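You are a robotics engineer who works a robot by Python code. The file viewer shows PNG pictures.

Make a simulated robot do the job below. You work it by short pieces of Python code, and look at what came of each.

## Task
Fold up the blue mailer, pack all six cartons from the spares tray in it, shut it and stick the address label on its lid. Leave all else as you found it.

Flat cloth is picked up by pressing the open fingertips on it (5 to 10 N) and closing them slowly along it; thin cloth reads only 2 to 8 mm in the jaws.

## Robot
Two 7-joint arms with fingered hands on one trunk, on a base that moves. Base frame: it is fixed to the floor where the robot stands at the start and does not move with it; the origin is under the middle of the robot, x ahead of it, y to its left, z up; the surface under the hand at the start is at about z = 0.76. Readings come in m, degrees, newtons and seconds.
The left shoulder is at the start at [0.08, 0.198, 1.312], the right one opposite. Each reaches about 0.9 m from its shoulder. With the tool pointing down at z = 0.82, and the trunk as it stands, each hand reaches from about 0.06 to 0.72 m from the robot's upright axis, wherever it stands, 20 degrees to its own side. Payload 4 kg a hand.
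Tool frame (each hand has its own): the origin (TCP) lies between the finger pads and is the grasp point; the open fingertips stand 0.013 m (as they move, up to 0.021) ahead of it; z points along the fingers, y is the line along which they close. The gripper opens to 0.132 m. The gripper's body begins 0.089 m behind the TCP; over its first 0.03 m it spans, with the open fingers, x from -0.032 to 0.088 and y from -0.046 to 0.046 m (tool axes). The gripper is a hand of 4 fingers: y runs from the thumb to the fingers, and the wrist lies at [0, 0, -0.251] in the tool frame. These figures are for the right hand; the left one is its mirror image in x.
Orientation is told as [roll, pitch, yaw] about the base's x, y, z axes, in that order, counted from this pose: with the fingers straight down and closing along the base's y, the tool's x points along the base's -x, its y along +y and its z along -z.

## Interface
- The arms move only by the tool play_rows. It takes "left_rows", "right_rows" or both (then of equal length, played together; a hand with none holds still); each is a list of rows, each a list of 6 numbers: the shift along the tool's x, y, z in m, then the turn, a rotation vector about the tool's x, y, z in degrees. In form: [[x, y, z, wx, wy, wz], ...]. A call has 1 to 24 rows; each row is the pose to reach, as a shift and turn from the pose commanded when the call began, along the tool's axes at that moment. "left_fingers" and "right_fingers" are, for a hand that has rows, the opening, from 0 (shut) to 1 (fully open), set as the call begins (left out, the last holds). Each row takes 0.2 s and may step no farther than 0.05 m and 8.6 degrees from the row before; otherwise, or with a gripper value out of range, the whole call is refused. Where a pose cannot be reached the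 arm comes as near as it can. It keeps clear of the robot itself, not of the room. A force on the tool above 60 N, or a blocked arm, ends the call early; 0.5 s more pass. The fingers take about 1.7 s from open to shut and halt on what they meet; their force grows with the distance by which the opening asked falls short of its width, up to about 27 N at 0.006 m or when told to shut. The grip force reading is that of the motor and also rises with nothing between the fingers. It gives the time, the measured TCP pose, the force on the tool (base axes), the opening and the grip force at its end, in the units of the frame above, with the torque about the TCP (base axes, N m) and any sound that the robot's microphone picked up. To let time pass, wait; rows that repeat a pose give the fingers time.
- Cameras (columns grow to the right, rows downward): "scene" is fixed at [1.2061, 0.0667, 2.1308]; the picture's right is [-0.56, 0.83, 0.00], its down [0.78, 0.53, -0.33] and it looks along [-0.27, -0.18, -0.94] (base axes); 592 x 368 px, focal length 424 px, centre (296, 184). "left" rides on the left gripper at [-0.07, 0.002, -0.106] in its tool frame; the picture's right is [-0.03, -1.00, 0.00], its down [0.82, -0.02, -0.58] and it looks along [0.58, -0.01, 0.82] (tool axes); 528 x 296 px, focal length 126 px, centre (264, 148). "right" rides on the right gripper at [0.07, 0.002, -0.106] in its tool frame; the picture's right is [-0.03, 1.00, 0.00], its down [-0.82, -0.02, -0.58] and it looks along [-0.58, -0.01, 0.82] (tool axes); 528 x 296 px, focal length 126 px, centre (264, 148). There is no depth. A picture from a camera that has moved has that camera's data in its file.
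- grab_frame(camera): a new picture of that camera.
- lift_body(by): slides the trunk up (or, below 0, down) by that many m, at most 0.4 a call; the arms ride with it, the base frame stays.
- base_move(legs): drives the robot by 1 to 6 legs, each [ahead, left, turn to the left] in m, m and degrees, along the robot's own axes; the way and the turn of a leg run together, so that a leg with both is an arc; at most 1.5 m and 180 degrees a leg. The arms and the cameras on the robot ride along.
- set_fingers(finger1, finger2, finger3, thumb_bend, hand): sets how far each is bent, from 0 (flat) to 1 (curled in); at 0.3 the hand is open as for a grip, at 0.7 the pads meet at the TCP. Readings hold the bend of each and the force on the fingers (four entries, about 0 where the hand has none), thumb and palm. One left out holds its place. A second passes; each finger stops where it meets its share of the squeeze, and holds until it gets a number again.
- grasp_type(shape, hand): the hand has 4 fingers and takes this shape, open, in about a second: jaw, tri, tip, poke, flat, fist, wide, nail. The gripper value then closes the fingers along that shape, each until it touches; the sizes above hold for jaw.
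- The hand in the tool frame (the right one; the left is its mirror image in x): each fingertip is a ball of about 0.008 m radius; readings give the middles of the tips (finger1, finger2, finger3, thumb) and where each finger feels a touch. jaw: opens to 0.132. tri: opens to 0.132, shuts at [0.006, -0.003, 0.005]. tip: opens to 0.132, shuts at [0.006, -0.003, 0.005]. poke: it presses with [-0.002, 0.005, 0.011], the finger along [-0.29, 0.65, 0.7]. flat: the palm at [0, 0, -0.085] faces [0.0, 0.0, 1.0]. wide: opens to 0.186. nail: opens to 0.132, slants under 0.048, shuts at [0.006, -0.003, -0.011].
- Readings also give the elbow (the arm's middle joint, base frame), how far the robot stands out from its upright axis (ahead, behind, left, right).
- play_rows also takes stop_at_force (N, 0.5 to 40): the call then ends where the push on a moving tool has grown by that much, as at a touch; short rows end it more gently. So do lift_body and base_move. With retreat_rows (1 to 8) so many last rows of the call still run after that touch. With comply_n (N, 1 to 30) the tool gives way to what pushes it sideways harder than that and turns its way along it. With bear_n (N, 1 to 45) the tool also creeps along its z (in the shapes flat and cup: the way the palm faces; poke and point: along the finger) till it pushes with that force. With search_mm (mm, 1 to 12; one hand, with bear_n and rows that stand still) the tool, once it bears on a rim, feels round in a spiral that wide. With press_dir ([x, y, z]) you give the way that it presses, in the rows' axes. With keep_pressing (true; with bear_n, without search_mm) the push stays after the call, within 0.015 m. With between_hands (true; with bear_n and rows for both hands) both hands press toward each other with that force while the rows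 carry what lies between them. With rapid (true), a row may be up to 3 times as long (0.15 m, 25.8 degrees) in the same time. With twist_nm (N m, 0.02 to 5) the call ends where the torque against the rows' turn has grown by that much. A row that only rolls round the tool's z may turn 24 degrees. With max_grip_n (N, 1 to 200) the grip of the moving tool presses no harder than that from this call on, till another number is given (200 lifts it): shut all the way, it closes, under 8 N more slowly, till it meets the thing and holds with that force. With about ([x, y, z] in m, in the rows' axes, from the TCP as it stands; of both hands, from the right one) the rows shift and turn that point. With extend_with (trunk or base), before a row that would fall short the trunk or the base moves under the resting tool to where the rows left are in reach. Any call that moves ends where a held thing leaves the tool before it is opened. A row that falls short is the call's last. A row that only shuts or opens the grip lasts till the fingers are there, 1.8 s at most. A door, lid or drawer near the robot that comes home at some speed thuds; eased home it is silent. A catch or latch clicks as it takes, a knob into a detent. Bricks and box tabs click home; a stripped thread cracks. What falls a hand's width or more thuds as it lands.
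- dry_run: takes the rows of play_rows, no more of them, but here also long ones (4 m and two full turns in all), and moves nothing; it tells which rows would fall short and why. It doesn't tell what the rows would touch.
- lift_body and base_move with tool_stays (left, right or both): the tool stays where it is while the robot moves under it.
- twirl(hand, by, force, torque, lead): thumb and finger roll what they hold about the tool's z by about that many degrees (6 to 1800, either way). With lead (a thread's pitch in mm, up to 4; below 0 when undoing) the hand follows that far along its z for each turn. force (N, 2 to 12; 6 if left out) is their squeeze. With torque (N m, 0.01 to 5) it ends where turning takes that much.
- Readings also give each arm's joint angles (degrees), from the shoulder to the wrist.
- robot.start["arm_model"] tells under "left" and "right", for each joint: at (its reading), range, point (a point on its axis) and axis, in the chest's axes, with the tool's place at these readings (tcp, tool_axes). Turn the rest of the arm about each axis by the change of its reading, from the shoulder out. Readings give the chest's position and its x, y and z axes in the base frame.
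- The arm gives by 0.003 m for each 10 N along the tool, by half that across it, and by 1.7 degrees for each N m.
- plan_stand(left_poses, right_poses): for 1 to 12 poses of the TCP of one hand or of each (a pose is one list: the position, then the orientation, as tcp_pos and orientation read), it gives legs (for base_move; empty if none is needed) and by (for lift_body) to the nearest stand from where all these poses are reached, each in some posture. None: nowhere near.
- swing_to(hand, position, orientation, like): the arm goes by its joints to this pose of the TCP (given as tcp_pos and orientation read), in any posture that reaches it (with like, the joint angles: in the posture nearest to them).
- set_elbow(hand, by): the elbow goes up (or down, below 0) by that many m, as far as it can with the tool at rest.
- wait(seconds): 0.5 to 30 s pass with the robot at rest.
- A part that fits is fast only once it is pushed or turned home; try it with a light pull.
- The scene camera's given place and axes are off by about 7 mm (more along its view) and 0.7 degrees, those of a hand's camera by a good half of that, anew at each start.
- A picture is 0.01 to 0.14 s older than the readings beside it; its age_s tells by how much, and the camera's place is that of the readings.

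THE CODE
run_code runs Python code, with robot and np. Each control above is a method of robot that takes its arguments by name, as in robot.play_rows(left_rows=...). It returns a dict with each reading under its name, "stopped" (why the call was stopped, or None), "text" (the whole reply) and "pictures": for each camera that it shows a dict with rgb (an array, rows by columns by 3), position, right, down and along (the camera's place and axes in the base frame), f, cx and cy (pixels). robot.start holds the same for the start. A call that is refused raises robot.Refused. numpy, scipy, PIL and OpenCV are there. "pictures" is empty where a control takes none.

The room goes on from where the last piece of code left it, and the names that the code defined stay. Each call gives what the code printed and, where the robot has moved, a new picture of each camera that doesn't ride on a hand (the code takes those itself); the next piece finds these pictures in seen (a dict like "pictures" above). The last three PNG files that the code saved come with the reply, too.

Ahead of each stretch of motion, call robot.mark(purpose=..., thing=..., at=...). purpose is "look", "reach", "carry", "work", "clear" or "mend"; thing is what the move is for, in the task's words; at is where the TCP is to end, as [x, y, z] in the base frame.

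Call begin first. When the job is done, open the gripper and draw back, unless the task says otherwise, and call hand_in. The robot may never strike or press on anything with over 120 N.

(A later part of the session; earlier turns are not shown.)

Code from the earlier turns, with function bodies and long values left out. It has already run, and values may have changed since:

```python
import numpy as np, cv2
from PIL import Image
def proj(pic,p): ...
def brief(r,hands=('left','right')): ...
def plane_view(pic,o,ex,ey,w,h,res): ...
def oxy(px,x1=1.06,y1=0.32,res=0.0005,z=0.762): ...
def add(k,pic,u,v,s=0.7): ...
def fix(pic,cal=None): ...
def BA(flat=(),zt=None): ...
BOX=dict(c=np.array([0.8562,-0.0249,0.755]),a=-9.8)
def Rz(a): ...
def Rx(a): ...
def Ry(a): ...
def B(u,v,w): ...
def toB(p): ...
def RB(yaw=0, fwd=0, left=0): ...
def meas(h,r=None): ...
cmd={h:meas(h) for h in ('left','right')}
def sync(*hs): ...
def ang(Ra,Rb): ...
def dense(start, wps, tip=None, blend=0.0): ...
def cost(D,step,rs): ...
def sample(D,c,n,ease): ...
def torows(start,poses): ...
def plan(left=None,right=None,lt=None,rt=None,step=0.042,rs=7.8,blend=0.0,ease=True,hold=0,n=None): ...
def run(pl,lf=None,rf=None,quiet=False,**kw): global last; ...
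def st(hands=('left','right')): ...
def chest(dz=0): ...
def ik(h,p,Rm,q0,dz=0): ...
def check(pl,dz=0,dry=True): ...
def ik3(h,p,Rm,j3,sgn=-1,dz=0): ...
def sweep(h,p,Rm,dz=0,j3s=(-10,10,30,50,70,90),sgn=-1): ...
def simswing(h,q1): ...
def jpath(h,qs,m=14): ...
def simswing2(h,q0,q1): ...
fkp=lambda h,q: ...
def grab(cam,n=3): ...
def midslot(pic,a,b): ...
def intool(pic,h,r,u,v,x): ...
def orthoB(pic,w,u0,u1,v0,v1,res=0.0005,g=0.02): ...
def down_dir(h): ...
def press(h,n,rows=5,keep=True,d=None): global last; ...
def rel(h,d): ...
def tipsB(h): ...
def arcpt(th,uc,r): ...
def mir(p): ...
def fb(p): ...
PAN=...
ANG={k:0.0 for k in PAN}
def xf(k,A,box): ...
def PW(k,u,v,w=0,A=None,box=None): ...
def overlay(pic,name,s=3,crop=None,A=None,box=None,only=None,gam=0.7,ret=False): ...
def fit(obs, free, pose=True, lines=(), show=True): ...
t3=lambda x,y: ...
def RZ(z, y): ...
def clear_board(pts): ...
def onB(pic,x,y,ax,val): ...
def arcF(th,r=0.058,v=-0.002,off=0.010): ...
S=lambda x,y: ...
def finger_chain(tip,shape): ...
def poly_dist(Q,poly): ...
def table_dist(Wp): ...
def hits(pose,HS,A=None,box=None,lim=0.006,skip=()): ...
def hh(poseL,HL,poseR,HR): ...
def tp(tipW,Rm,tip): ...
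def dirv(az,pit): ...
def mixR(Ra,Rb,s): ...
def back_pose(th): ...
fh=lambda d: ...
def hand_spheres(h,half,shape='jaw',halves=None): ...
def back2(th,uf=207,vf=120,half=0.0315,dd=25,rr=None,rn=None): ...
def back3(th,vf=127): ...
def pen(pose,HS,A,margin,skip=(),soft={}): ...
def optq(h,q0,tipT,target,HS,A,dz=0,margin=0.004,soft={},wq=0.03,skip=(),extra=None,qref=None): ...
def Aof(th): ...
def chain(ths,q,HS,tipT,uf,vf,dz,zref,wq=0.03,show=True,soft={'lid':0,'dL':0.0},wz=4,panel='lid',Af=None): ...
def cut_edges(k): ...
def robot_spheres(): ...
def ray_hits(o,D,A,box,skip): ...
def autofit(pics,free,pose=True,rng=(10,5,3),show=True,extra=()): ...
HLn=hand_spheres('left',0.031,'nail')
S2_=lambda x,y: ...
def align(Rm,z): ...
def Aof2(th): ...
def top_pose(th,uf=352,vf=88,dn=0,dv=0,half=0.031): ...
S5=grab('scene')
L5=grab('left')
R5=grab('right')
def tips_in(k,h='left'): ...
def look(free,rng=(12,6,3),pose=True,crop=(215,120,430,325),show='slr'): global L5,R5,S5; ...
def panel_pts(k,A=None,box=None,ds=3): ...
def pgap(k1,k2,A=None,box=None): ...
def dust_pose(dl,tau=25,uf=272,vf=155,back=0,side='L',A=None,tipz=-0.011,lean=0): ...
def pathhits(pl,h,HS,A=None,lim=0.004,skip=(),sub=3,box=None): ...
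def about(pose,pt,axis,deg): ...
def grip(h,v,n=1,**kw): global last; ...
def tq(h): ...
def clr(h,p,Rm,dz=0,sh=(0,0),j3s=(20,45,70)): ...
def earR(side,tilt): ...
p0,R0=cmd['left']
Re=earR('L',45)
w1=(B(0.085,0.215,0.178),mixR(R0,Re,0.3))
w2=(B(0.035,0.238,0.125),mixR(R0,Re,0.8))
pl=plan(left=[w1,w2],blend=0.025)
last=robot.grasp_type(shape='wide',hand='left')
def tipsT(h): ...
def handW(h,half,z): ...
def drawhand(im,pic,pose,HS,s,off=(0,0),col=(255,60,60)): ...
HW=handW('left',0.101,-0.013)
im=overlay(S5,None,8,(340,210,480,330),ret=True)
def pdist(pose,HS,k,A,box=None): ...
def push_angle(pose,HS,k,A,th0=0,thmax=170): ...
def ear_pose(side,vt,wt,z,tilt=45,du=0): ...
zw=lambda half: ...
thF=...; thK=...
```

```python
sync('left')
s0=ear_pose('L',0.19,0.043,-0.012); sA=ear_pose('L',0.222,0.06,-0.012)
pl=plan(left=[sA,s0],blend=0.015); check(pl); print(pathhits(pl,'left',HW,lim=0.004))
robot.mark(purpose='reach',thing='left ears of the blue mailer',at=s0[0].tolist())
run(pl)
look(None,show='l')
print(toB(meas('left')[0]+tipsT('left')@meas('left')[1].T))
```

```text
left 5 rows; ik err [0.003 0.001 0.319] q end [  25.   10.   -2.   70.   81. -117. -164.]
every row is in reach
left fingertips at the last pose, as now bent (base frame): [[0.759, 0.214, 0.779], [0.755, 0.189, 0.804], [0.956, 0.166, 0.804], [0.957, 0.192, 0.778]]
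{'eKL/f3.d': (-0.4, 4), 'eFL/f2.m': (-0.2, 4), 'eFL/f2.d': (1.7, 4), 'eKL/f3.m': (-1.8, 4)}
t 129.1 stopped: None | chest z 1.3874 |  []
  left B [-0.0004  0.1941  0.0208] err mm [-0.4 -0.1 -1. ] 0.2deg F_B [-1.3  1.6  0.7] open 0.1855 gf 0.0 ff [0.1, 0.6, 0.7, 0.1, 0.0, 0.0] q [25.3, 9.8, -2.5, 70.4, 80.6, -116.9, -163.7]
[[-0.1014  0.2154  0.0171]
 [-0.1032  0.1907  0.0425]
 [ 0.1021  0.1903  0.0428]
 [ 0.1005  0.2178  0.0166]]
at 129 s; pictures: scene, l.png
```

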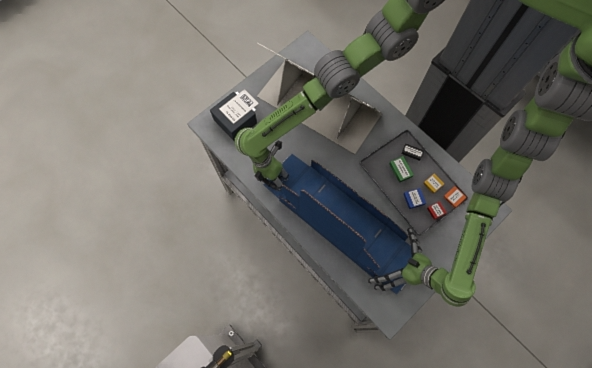

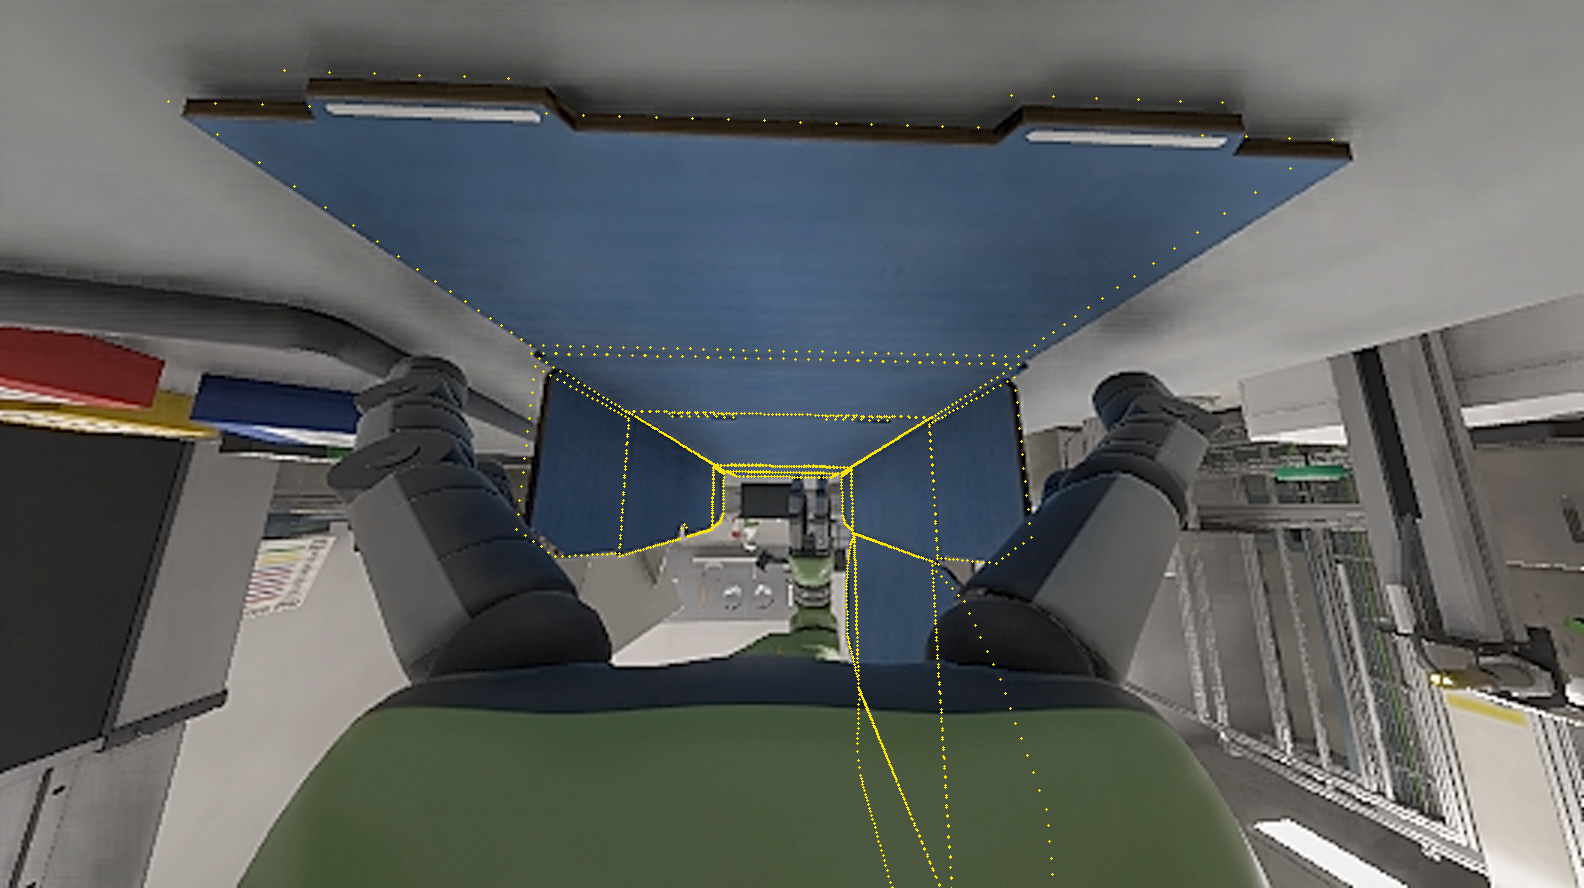

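```python
seq=[(0.189,-0.009),(0.187,-0.003),(0.183,0.003),(0.177,0.005),(0.169,0.005),(0.159,0.005),(0.147,0.005),(0.133,0.005),(0.118,0.005),(0.104,0.005),(0.094,0.005),(0.091,0.005)]
pl={'left':[ear_pose('L',vt,0.043,z) for vt,z in seq]}; check(pl)
robot.mark(purpose='work',thing='left ears of the blue mailer',at=pl['left'][-1][0].tolist())
run(pl,lf=0.25)
print(tipsT('left')); print(toB(meas('left')[0]+tipsT('left')@meas('left')[1].T))
ANG.update(eFL=132,eKL=132); look(None)
```

```text
left 12 rows; ik err [0.    0.    0.298] q end [  12.    5.   -1.   78.   79. -108. -157.]
every row is in reach
left fingertips at the last pose, as now bent (base frame): [[0.749, 0.128, 0.79], [0.744, 0.103, 0.817], [0.948, 0.08, 0.816], [0.95, 0.107, 0.791]]
t 131.4 stopped: stopped in row 10 (left hand): the held thing left the tool; the commanded pose is now the measured one | chest z 1.3863 |  []
  left B [0.0015 0.1507 0.0323] err mm [0. 0. 0.] 0.0deg F_B [-1.   0.5 -0.1] open 0.0261 gf 27.2 ff [0.0, 0.0, 0.0, 0.1, 0.0, 0.0] q [19.0, 5.6, -0.2, 75.6, 80.7, -114.1, -158.5]
[[-0.0177  0.0001 -0.0048]
 [ 0.0184  0.0049 -0.0028]
 [ 0.0181 -0.0051 -0.0023]
 [-0.0191 -0.0106 -0.0009]]
[[ 0.0015  0.1667  0.0233]
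 [-0.0034  0.1396  0.0472]
 [ 0.0066  0.1395  0.0467]
 [ 0.0122  0.1649  0.0195]]
at 132 s; pictures: scene, s.png, l.png, r.png
```

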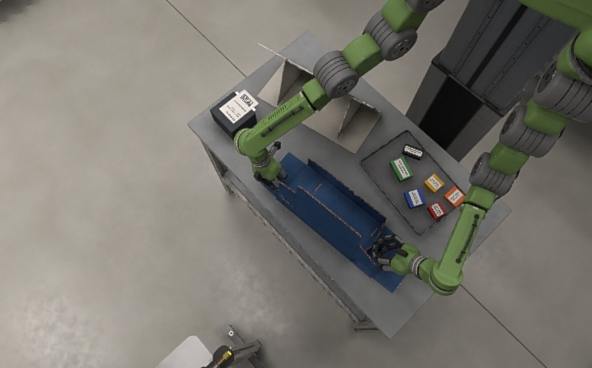

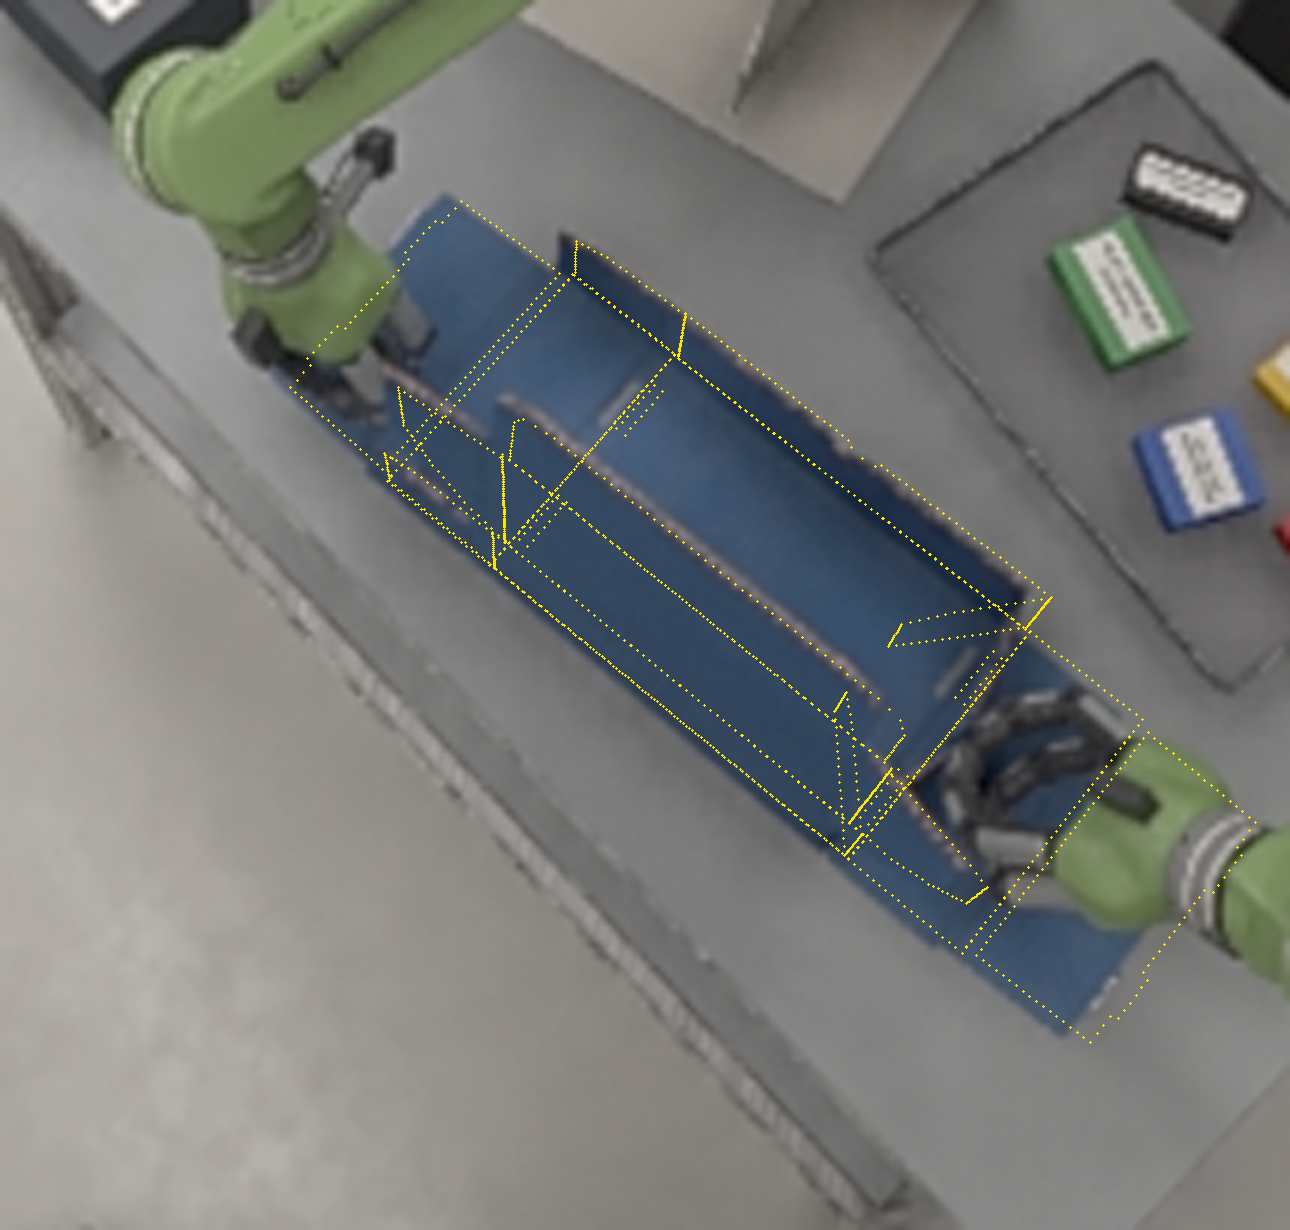

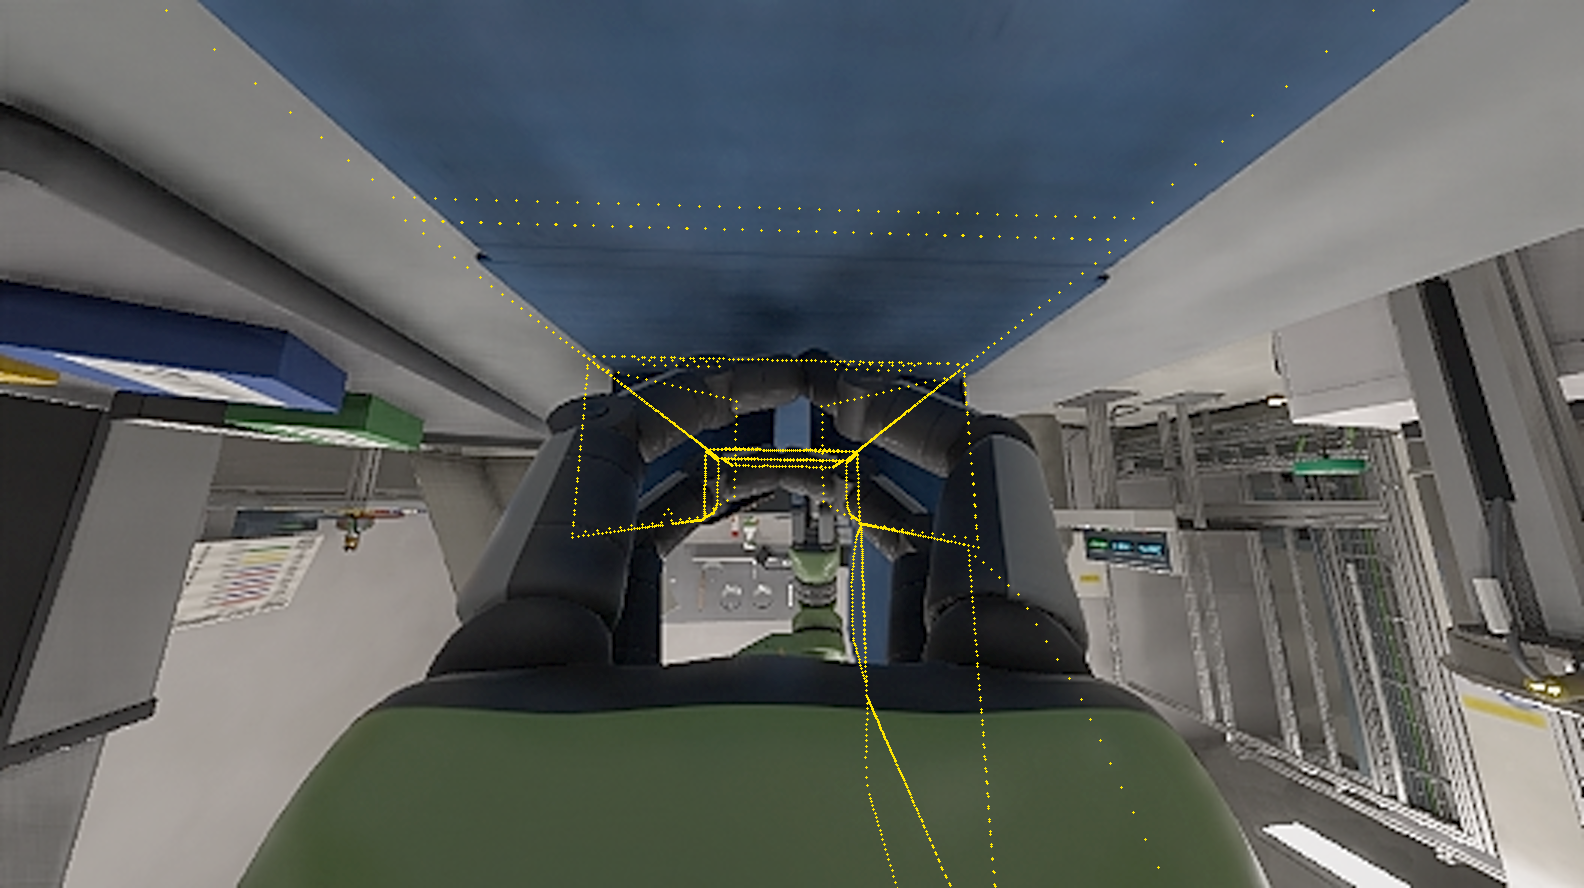

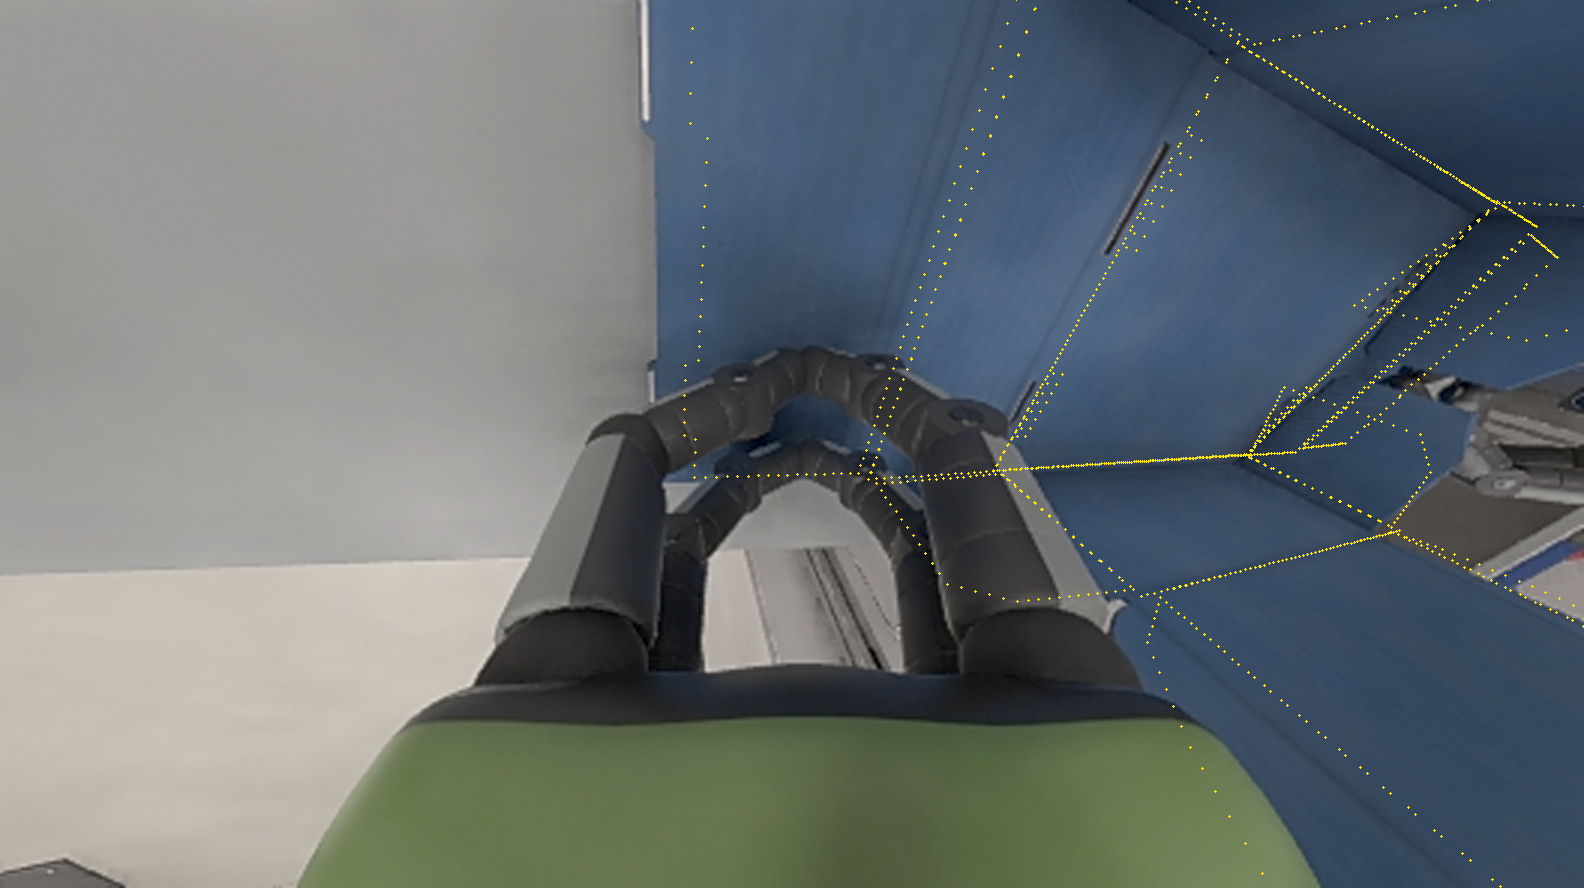

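```python
print(last['text'])
BOX['c']=B(0.002,-0.011,0); ANG.update(eFL=88,eKL=88)
autofit([S5,L5,R5],['K','F','lid'],rng=(10,5,3))
im=overlay(S5,None,10,(345,205,420,280),ret=True,only=[]); im2=overlay(S5,None,10,(345,205,420,280),ret=True); Image.fromarray(np.hstack([im,im2])).save('s.png')
im=overlay(L5,None,7,(170,90,360,230),ret=True,only=[],gam=0.5); Image.fromarray(im).save('l.png')
im=overlay(R5,None,7,(380,50,528,220),ret=True,only=['eFL','eKL','F','K','base'],gam=0.6); Image.fromarray(im).save('r.png')
```

```text
time_s: 131.4
left_tcp_pos: [0.8526, 0.1374, 0.7938]
left_orientation: [0.1, 44.7, 83.4]
left_wrist_force: [-0.9, 0.6, -0.1]
left_ft_torque: [0.0, 0.01, -0.04]
left_opening: 0.0261
left_grasp_force: 27.2
left_shape: wide
left_bend: [0.76, 0.73, 0.73, 0.63]
left_finger forces: [0.0, 0.0, 0.0, 0.1, 0.0, 0.0]
left_fingertips: [[-0.0177, 0.0001, -0.0048], [0.0184, 0.0049, -0.0028], [0.0181, -0.0051, -0.0023], [-0.0191, -0.0106, -0.0009]]
left_joint angles: [19.0, 5.6, -0.2, 75.6, 80.7, -114.1, -158.5]
left_elbow: [0.5797, 0.2761, 1.0569]
right_tcp_pos: [0.848, -0.2645, 0.7752]
right_orientation: [16.9, -0.4, 4.5]
right_wrist_force: [-0.8, -5.2, 31.8]
right_still pressing with: 30
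right_ft_torque: [0.07, 0.29, 0.15]
right_opening: 0.0
right_grasp_force: 27.0
right_shape: jaw
right_bend: [0.71, 0.71, 0.72, 0.72]
right_finger forces: [0.0, 0.0, 0.1, 0.1, 0.0, 0.0]
right_fingertips: [[0.0189, 0.0059, 0.0052], [-0.0177, 0.006, 0.0047], [-0.0183, -0.0026, 0.0038], [0.0189, -0.0034, 0.0019]]
right_joint angles: [15.7, 14.7, 40.2, 14.1, 42.9, -93.4, -98.1]
right_elbow: [0.6107, -0.2156, 1.1575]
left joints allow a turn about the tool's z of: [10.0, -340.0]
trunk travel left (down, up): [-0.797, 0.043]
robot x, y, heading: [0.3941, 0.0874, -11.5]
stands out: [0.581, 0.275, 0.369, 0.38]
chest position: [0.3939, 0.0905, 1.3863]
chest axes: [[0.9796, -0.2011, 0.0008], [0.2011, 0.9796, -0.0011], [-0.0006, 0.0013, 1.0]]
stopped in row 10 (left hand): the held thing left the tool; the commanded pose is now the measured one
box [ 0.8375 -0.0246  0.7615] -6.99 K=89.2(0.5) F=90.0(1.0) lid=16.0(3.1) n 184 med res 0.22
at 132 s; pictures: s.png, l.png, r.png
```

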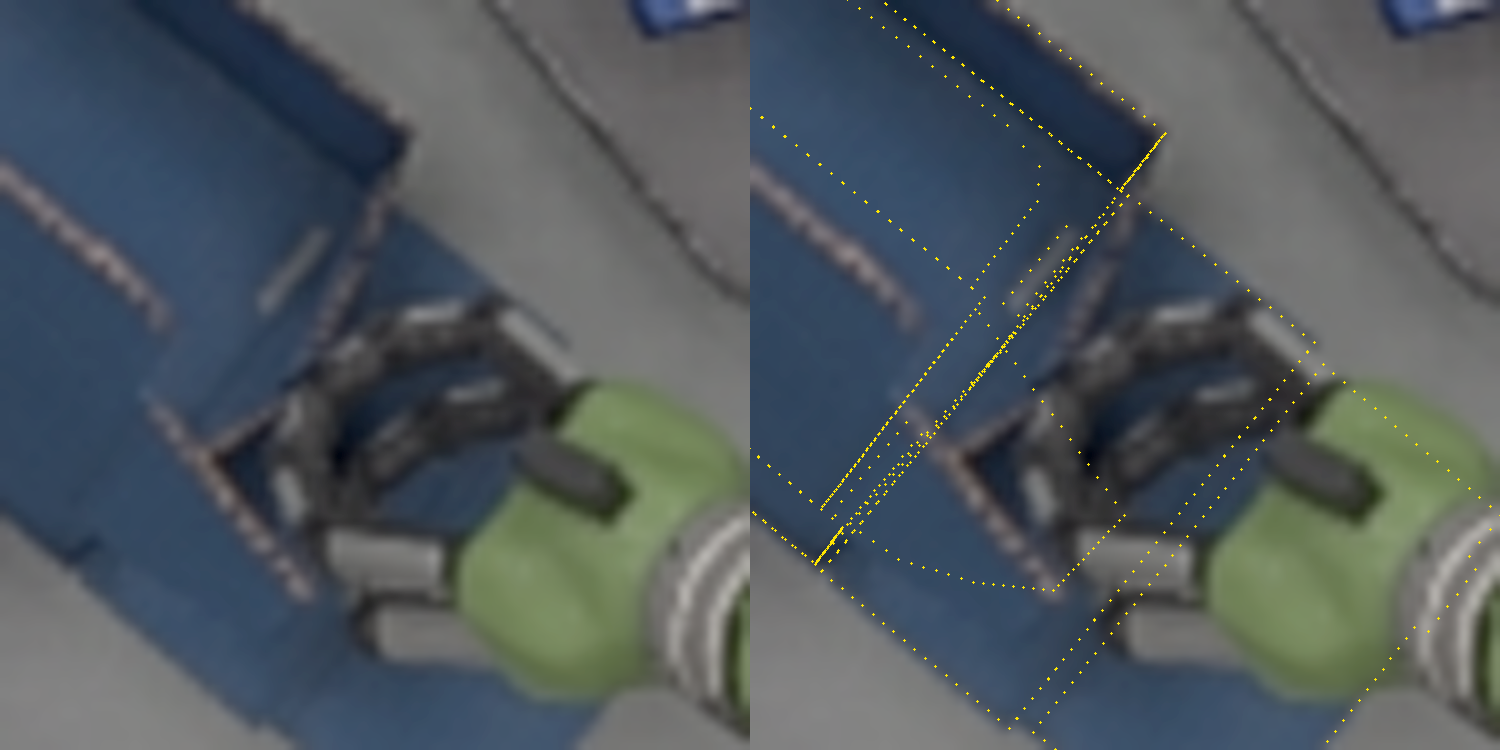

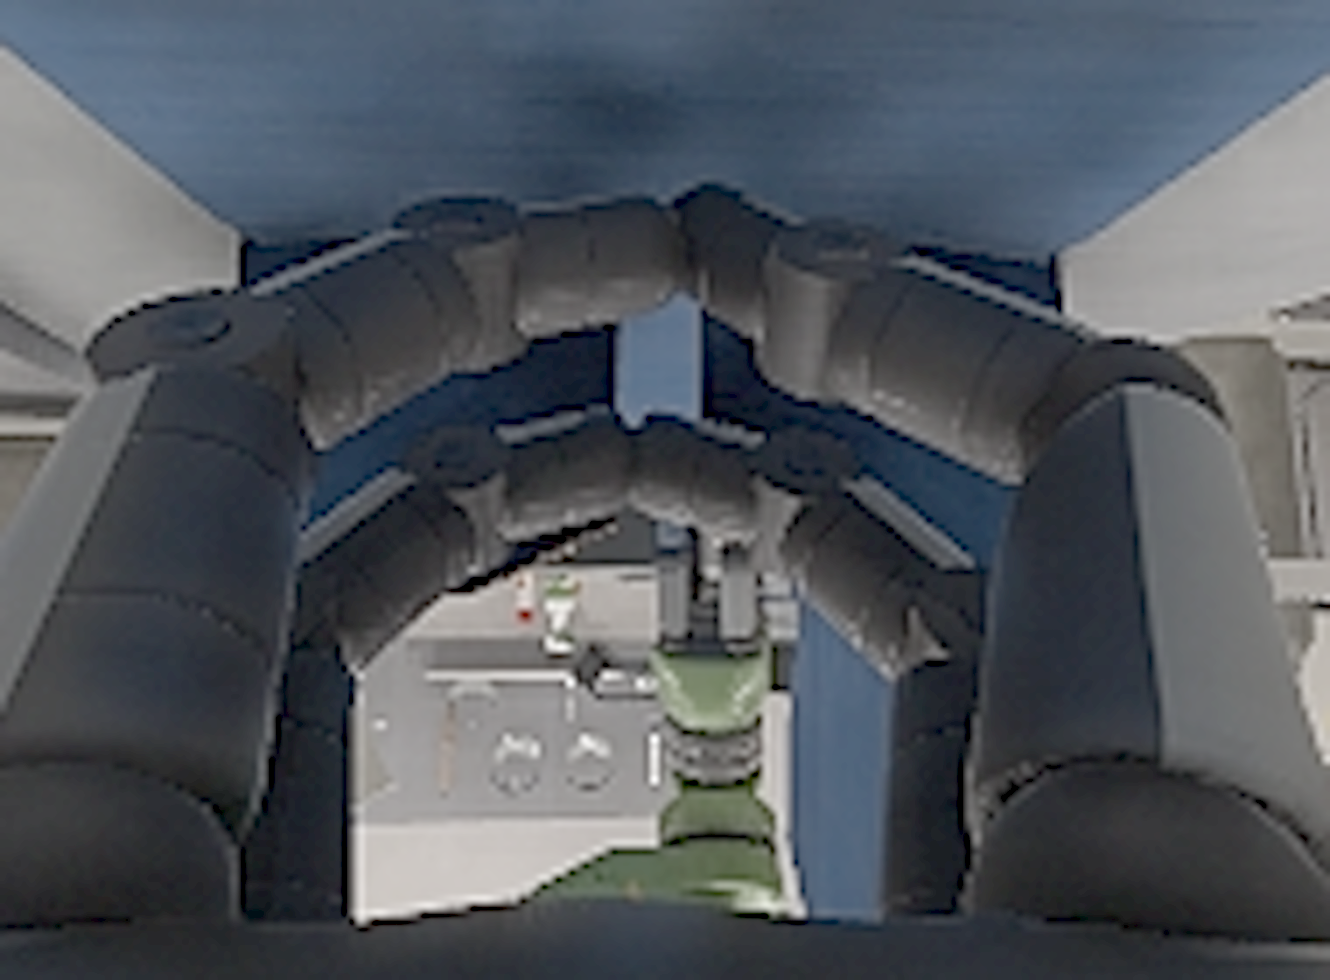

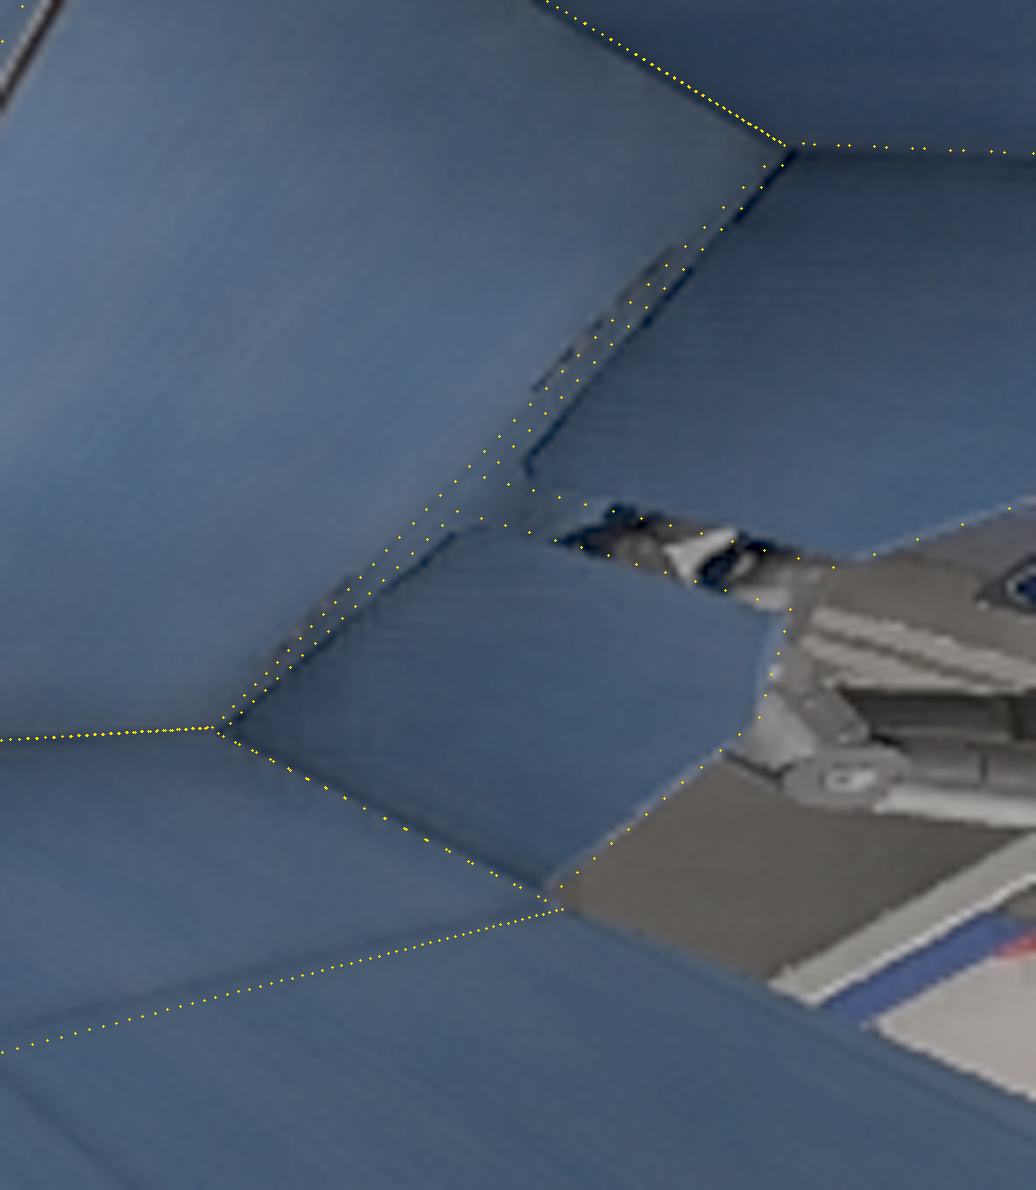

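```python
ANG.update(lid=2,eFL=74,eKL=74)
autofit([S5,R5],['K','F','eFL','eKL'],rng=(4,3,2))
sync('left')
robot.mark(purpose='mend',thing='left ears of the blue mailer',at=cmd['left'][0].tolist())
grip('left',0.27,n=2); print(tipsT('left'),last['left_bend'])
look(['K','F','eFL','eKL'],rng=(8,4,2)); print(toB(meas('left')[0]+tipsT('left')@meas('left')[1].T))
```

```text
box [ 0.8376 -0.0245  0.7615] -7.05 K=91.5(0.4) F=91.9(1.3) eFL=74.2(4.1) eKL=69.6(7.5) n 144 med res 0.12
t 132.9 stopped: None | chest z 1.3877 |  []
  left B [-0.0061  0.1652  0.0335] err mm [-1.1  2.7  1.2] 0.1deg F_B [-3.5  2.3  1.6] open 0.0538 gf 0.0 ff [0.1, 1.2, 3.0, 0.0, 0.0, 0.0] q [19.1, 5.5, -0.2, 75.7, 80.9, -114.3, -158.7]
[[-0.018   0.0325  0.005 ]
 [ 0.018   0.0374  0.0051]
 [ 0.0179 -0.0385  0.0044]
 [-0.0187 -0.0322  0.0054]] [0.55, 0.52, 0.52, 0.55]
box [ 0.8532 -0.0218  0.7615] -10.62 K=80.8(0.4) F=99.3(2.3) eFL=60.2(2.8) eKL=67.5(18.8) n 100 med res 0.37
[[-0.0643  0.166   0.0173]
 [-0.0674  0.1401  0.0426]
 [ 0.0083  0.1458  0.043 ]
 [ 0.0003  0.1706  0.0165]]
at 133 s; pictures: scene, s.png, l.png, r.png
```

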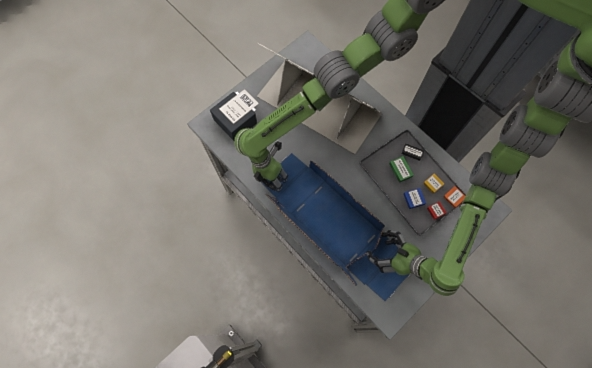

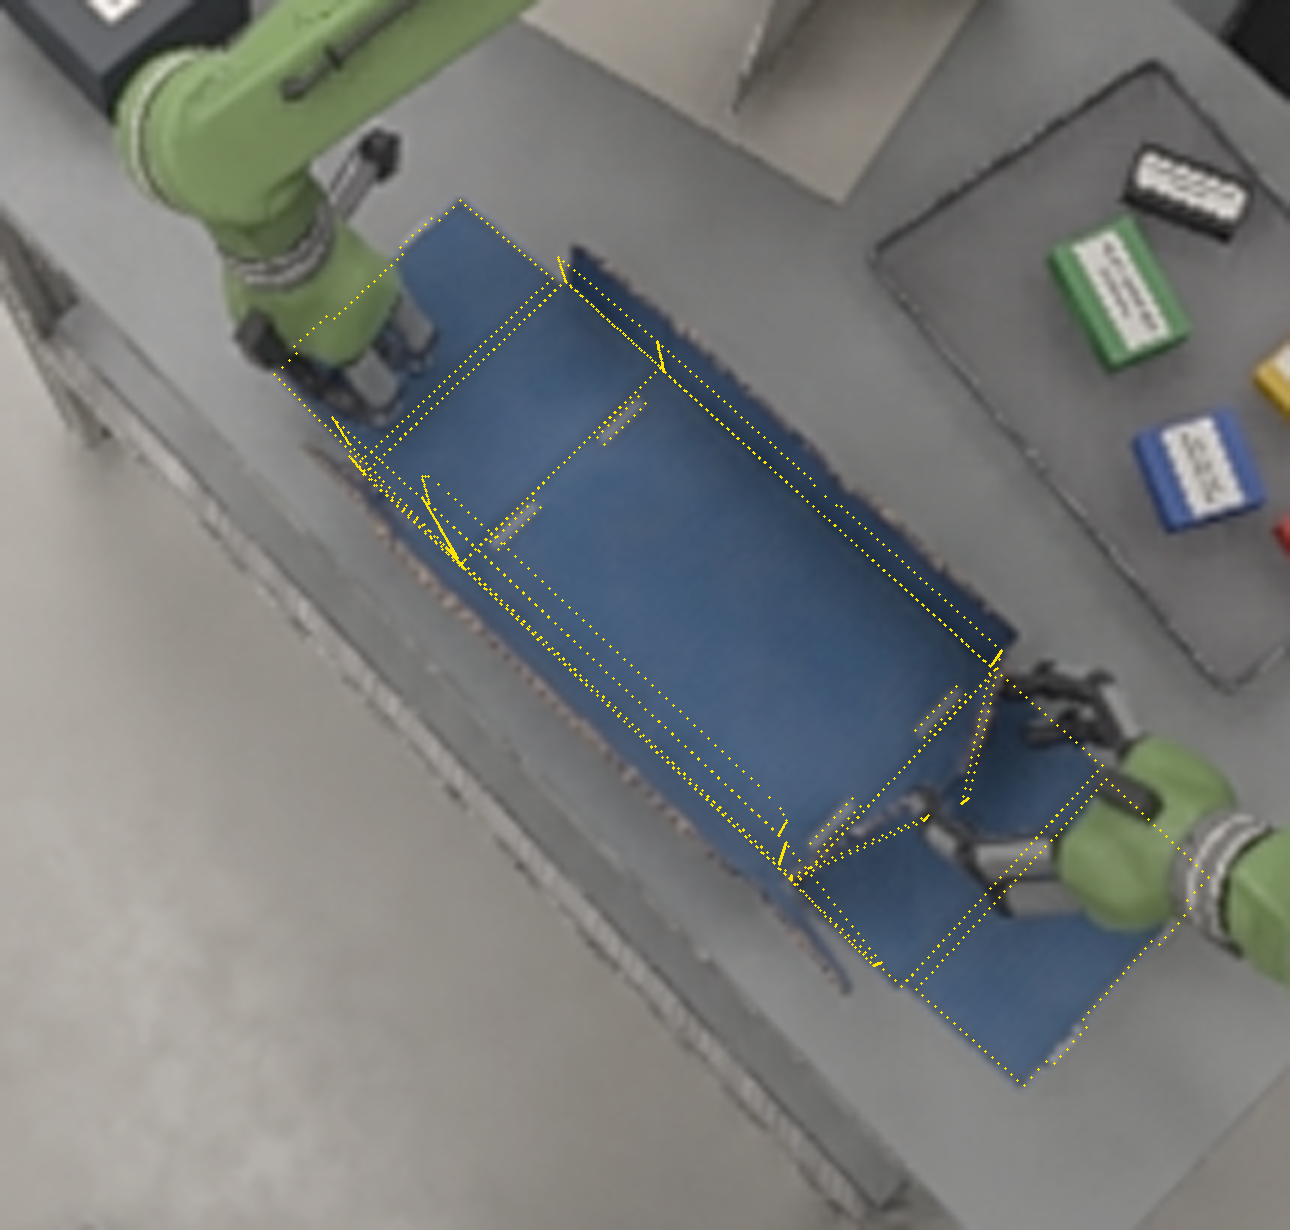

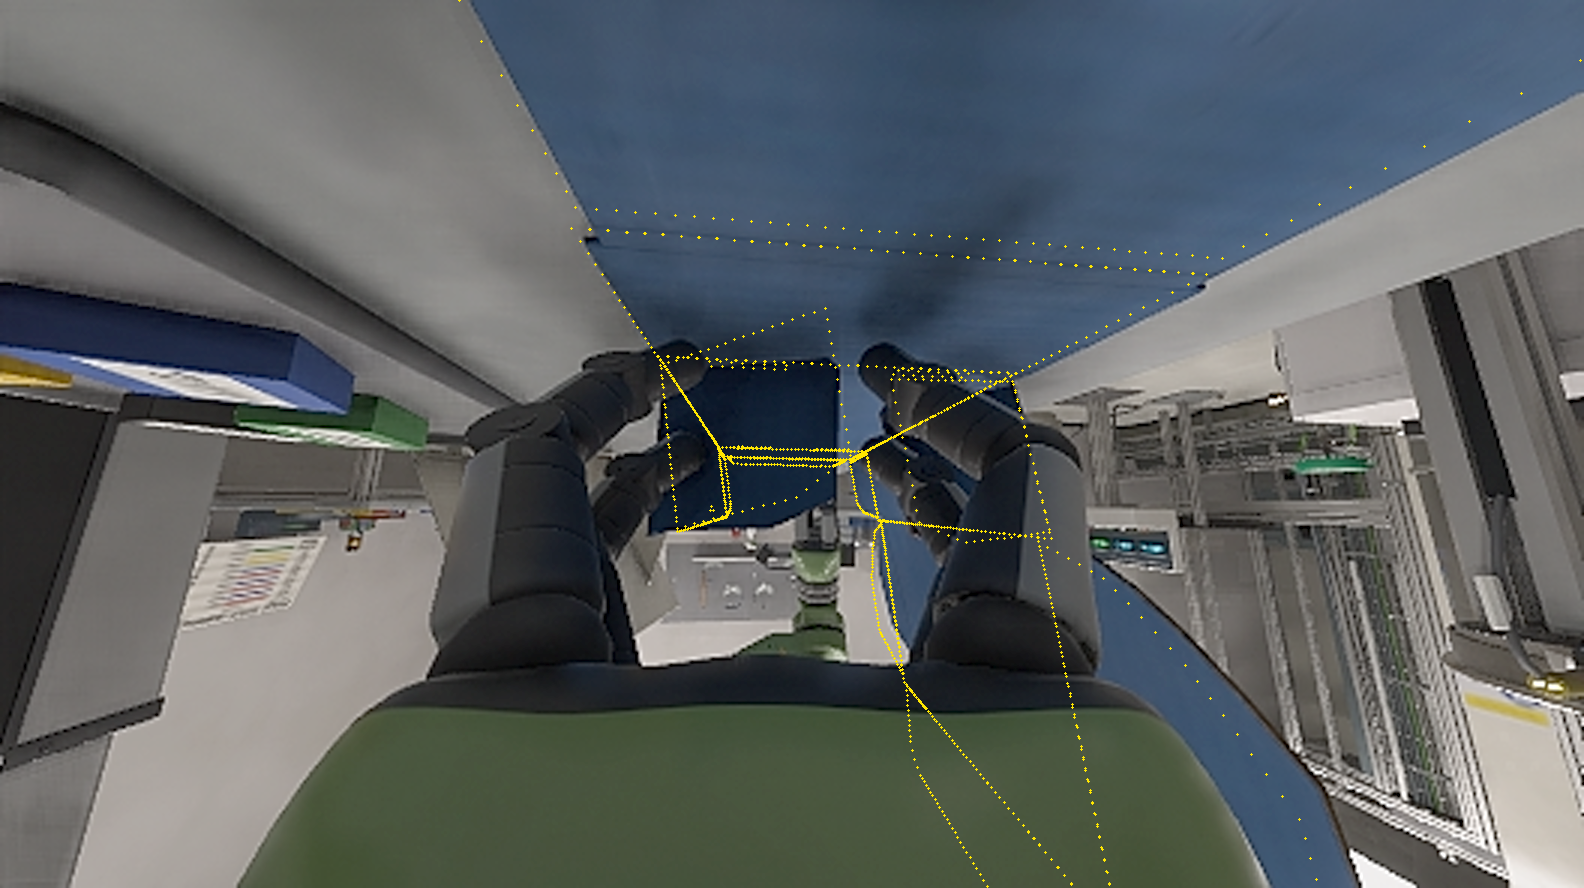

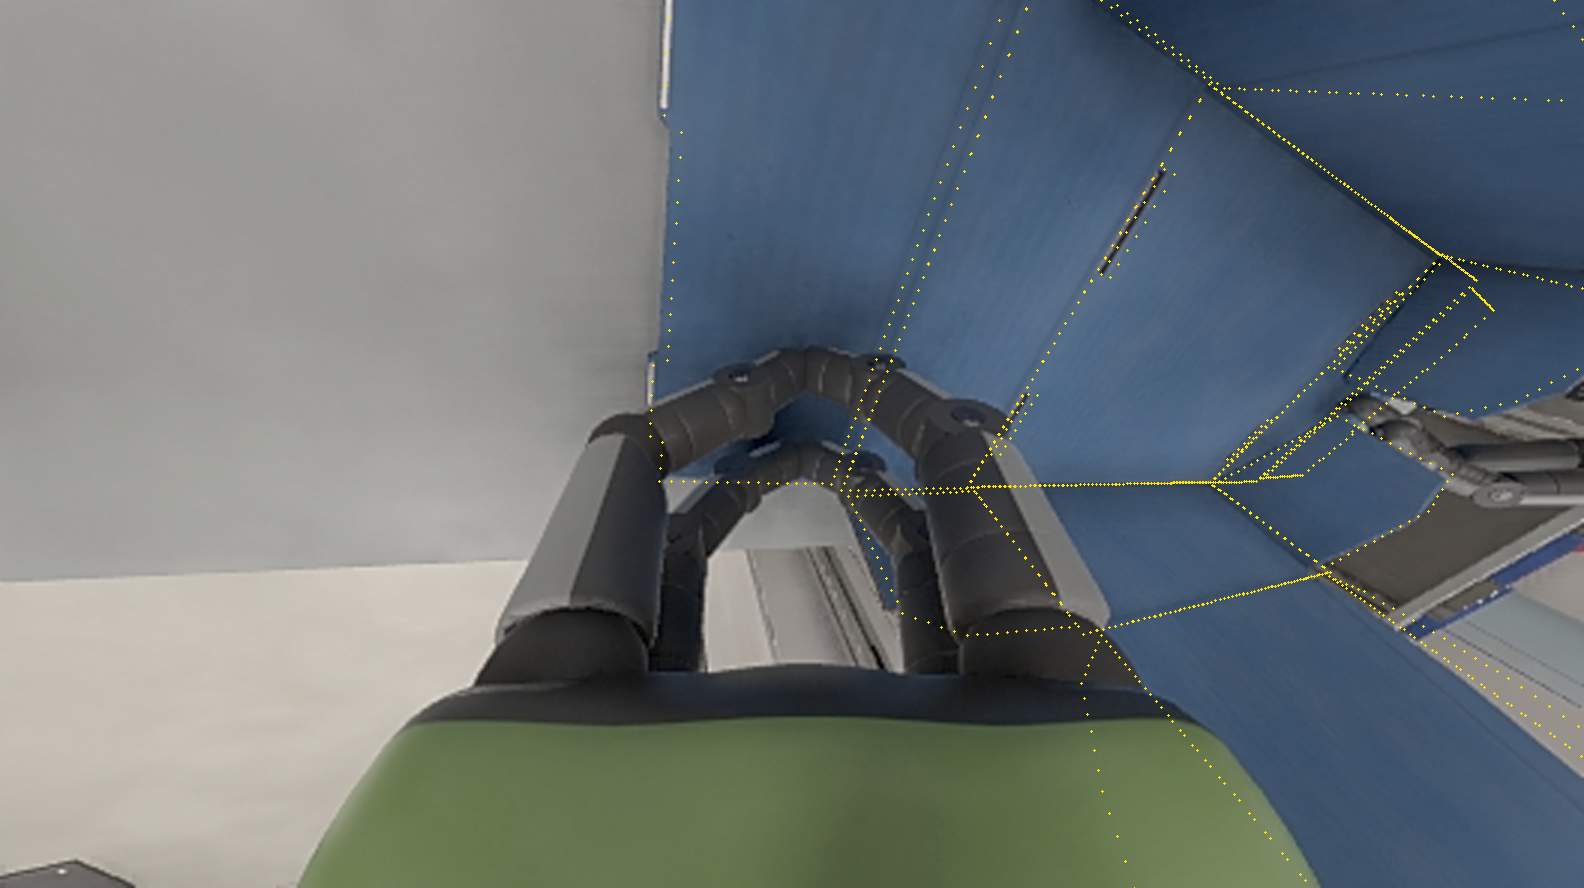

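```python
sync('left'); p0,R0=cmd['left']; w=(p0+Rz(BOX['a'])@np.array([-0.012,0.068,0.004]),Rz(-3.5)@R0)
pl=plan(left=[w],step=0.025); check(pl)
robot.mark(purpose='mend',thing='left ears of the blue mailer',at=w[0].tolist())
run(pl); st()
ANG.update(K=89,F=91,lid=1,eFL=33,eKL=33)
look(['K','F','eFL','eKL'],rng=(12,6,3,2))
```

```text
left 3 rows; ik err [0.001 0.    0.313] q end [  29.   11.   -0.   70.   85. -127. -162.]
every row is in reach
left fingertips at the last pose, as now bent (base frame): [[0.821, 0.222, 0.783], [0.813, 0.197, 0.808], [0.887, 0.184, 0.808], [0.887, 0.211, 0.782]]
t 134.8 stopped: None | chest z 1.3876 |  []
  left B [-0.0435  0.2245  0.0362] err mm [-0.3 -2.4 -1.3] 0.3deg F_B [-0.   0.1 -0.2] open 0.0505 gf 0.1 ff [0.1, 0.0, 0.0, 0.0, 0.0, 0.0] q [28.5, 10.0, 0.3, 70.1, 84.4, -126.6, -161.4]
t 134.8 stopped: None | chest z 1.3876 |  []
  left B [-0.0435  0.2245  0.0362] err mm [-0.3 -2.4 -1.3] 0.3deg F_B [-0.   0.1 -0.2] open 0.0505 gf 0.1 ff [0.1, 0.0, 0.0, 0.0, 0.0, 0.0] q [28.5, 10.0, 0.3, 70.1, 84.4, -126.6, -161.4]
  right B [ 0.0408 -0.2363  0.0132] err mm [ 6.2 -0.8 -0.2] 0.6deg F_B [-1.1  0.3 30.2] open 0.0 gf 27.4 ff [0.1, 0.1, 0.0, 0.0, 0.0, 0.0] q [15.7, 14.5, 40.3, 14.0, 43.2, -93.3, -97.8]
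  board clearance 0.077
box [ 0.8576 -0.0244  0.7615] -9.73 K=78.4(0.4) F=87.7(0.6) eFL=52.0(2.0) eKL=58.7(1.1) n 206 med res 0.42
at 135 s; pictures: scene, s.png, l.png, r.png
```

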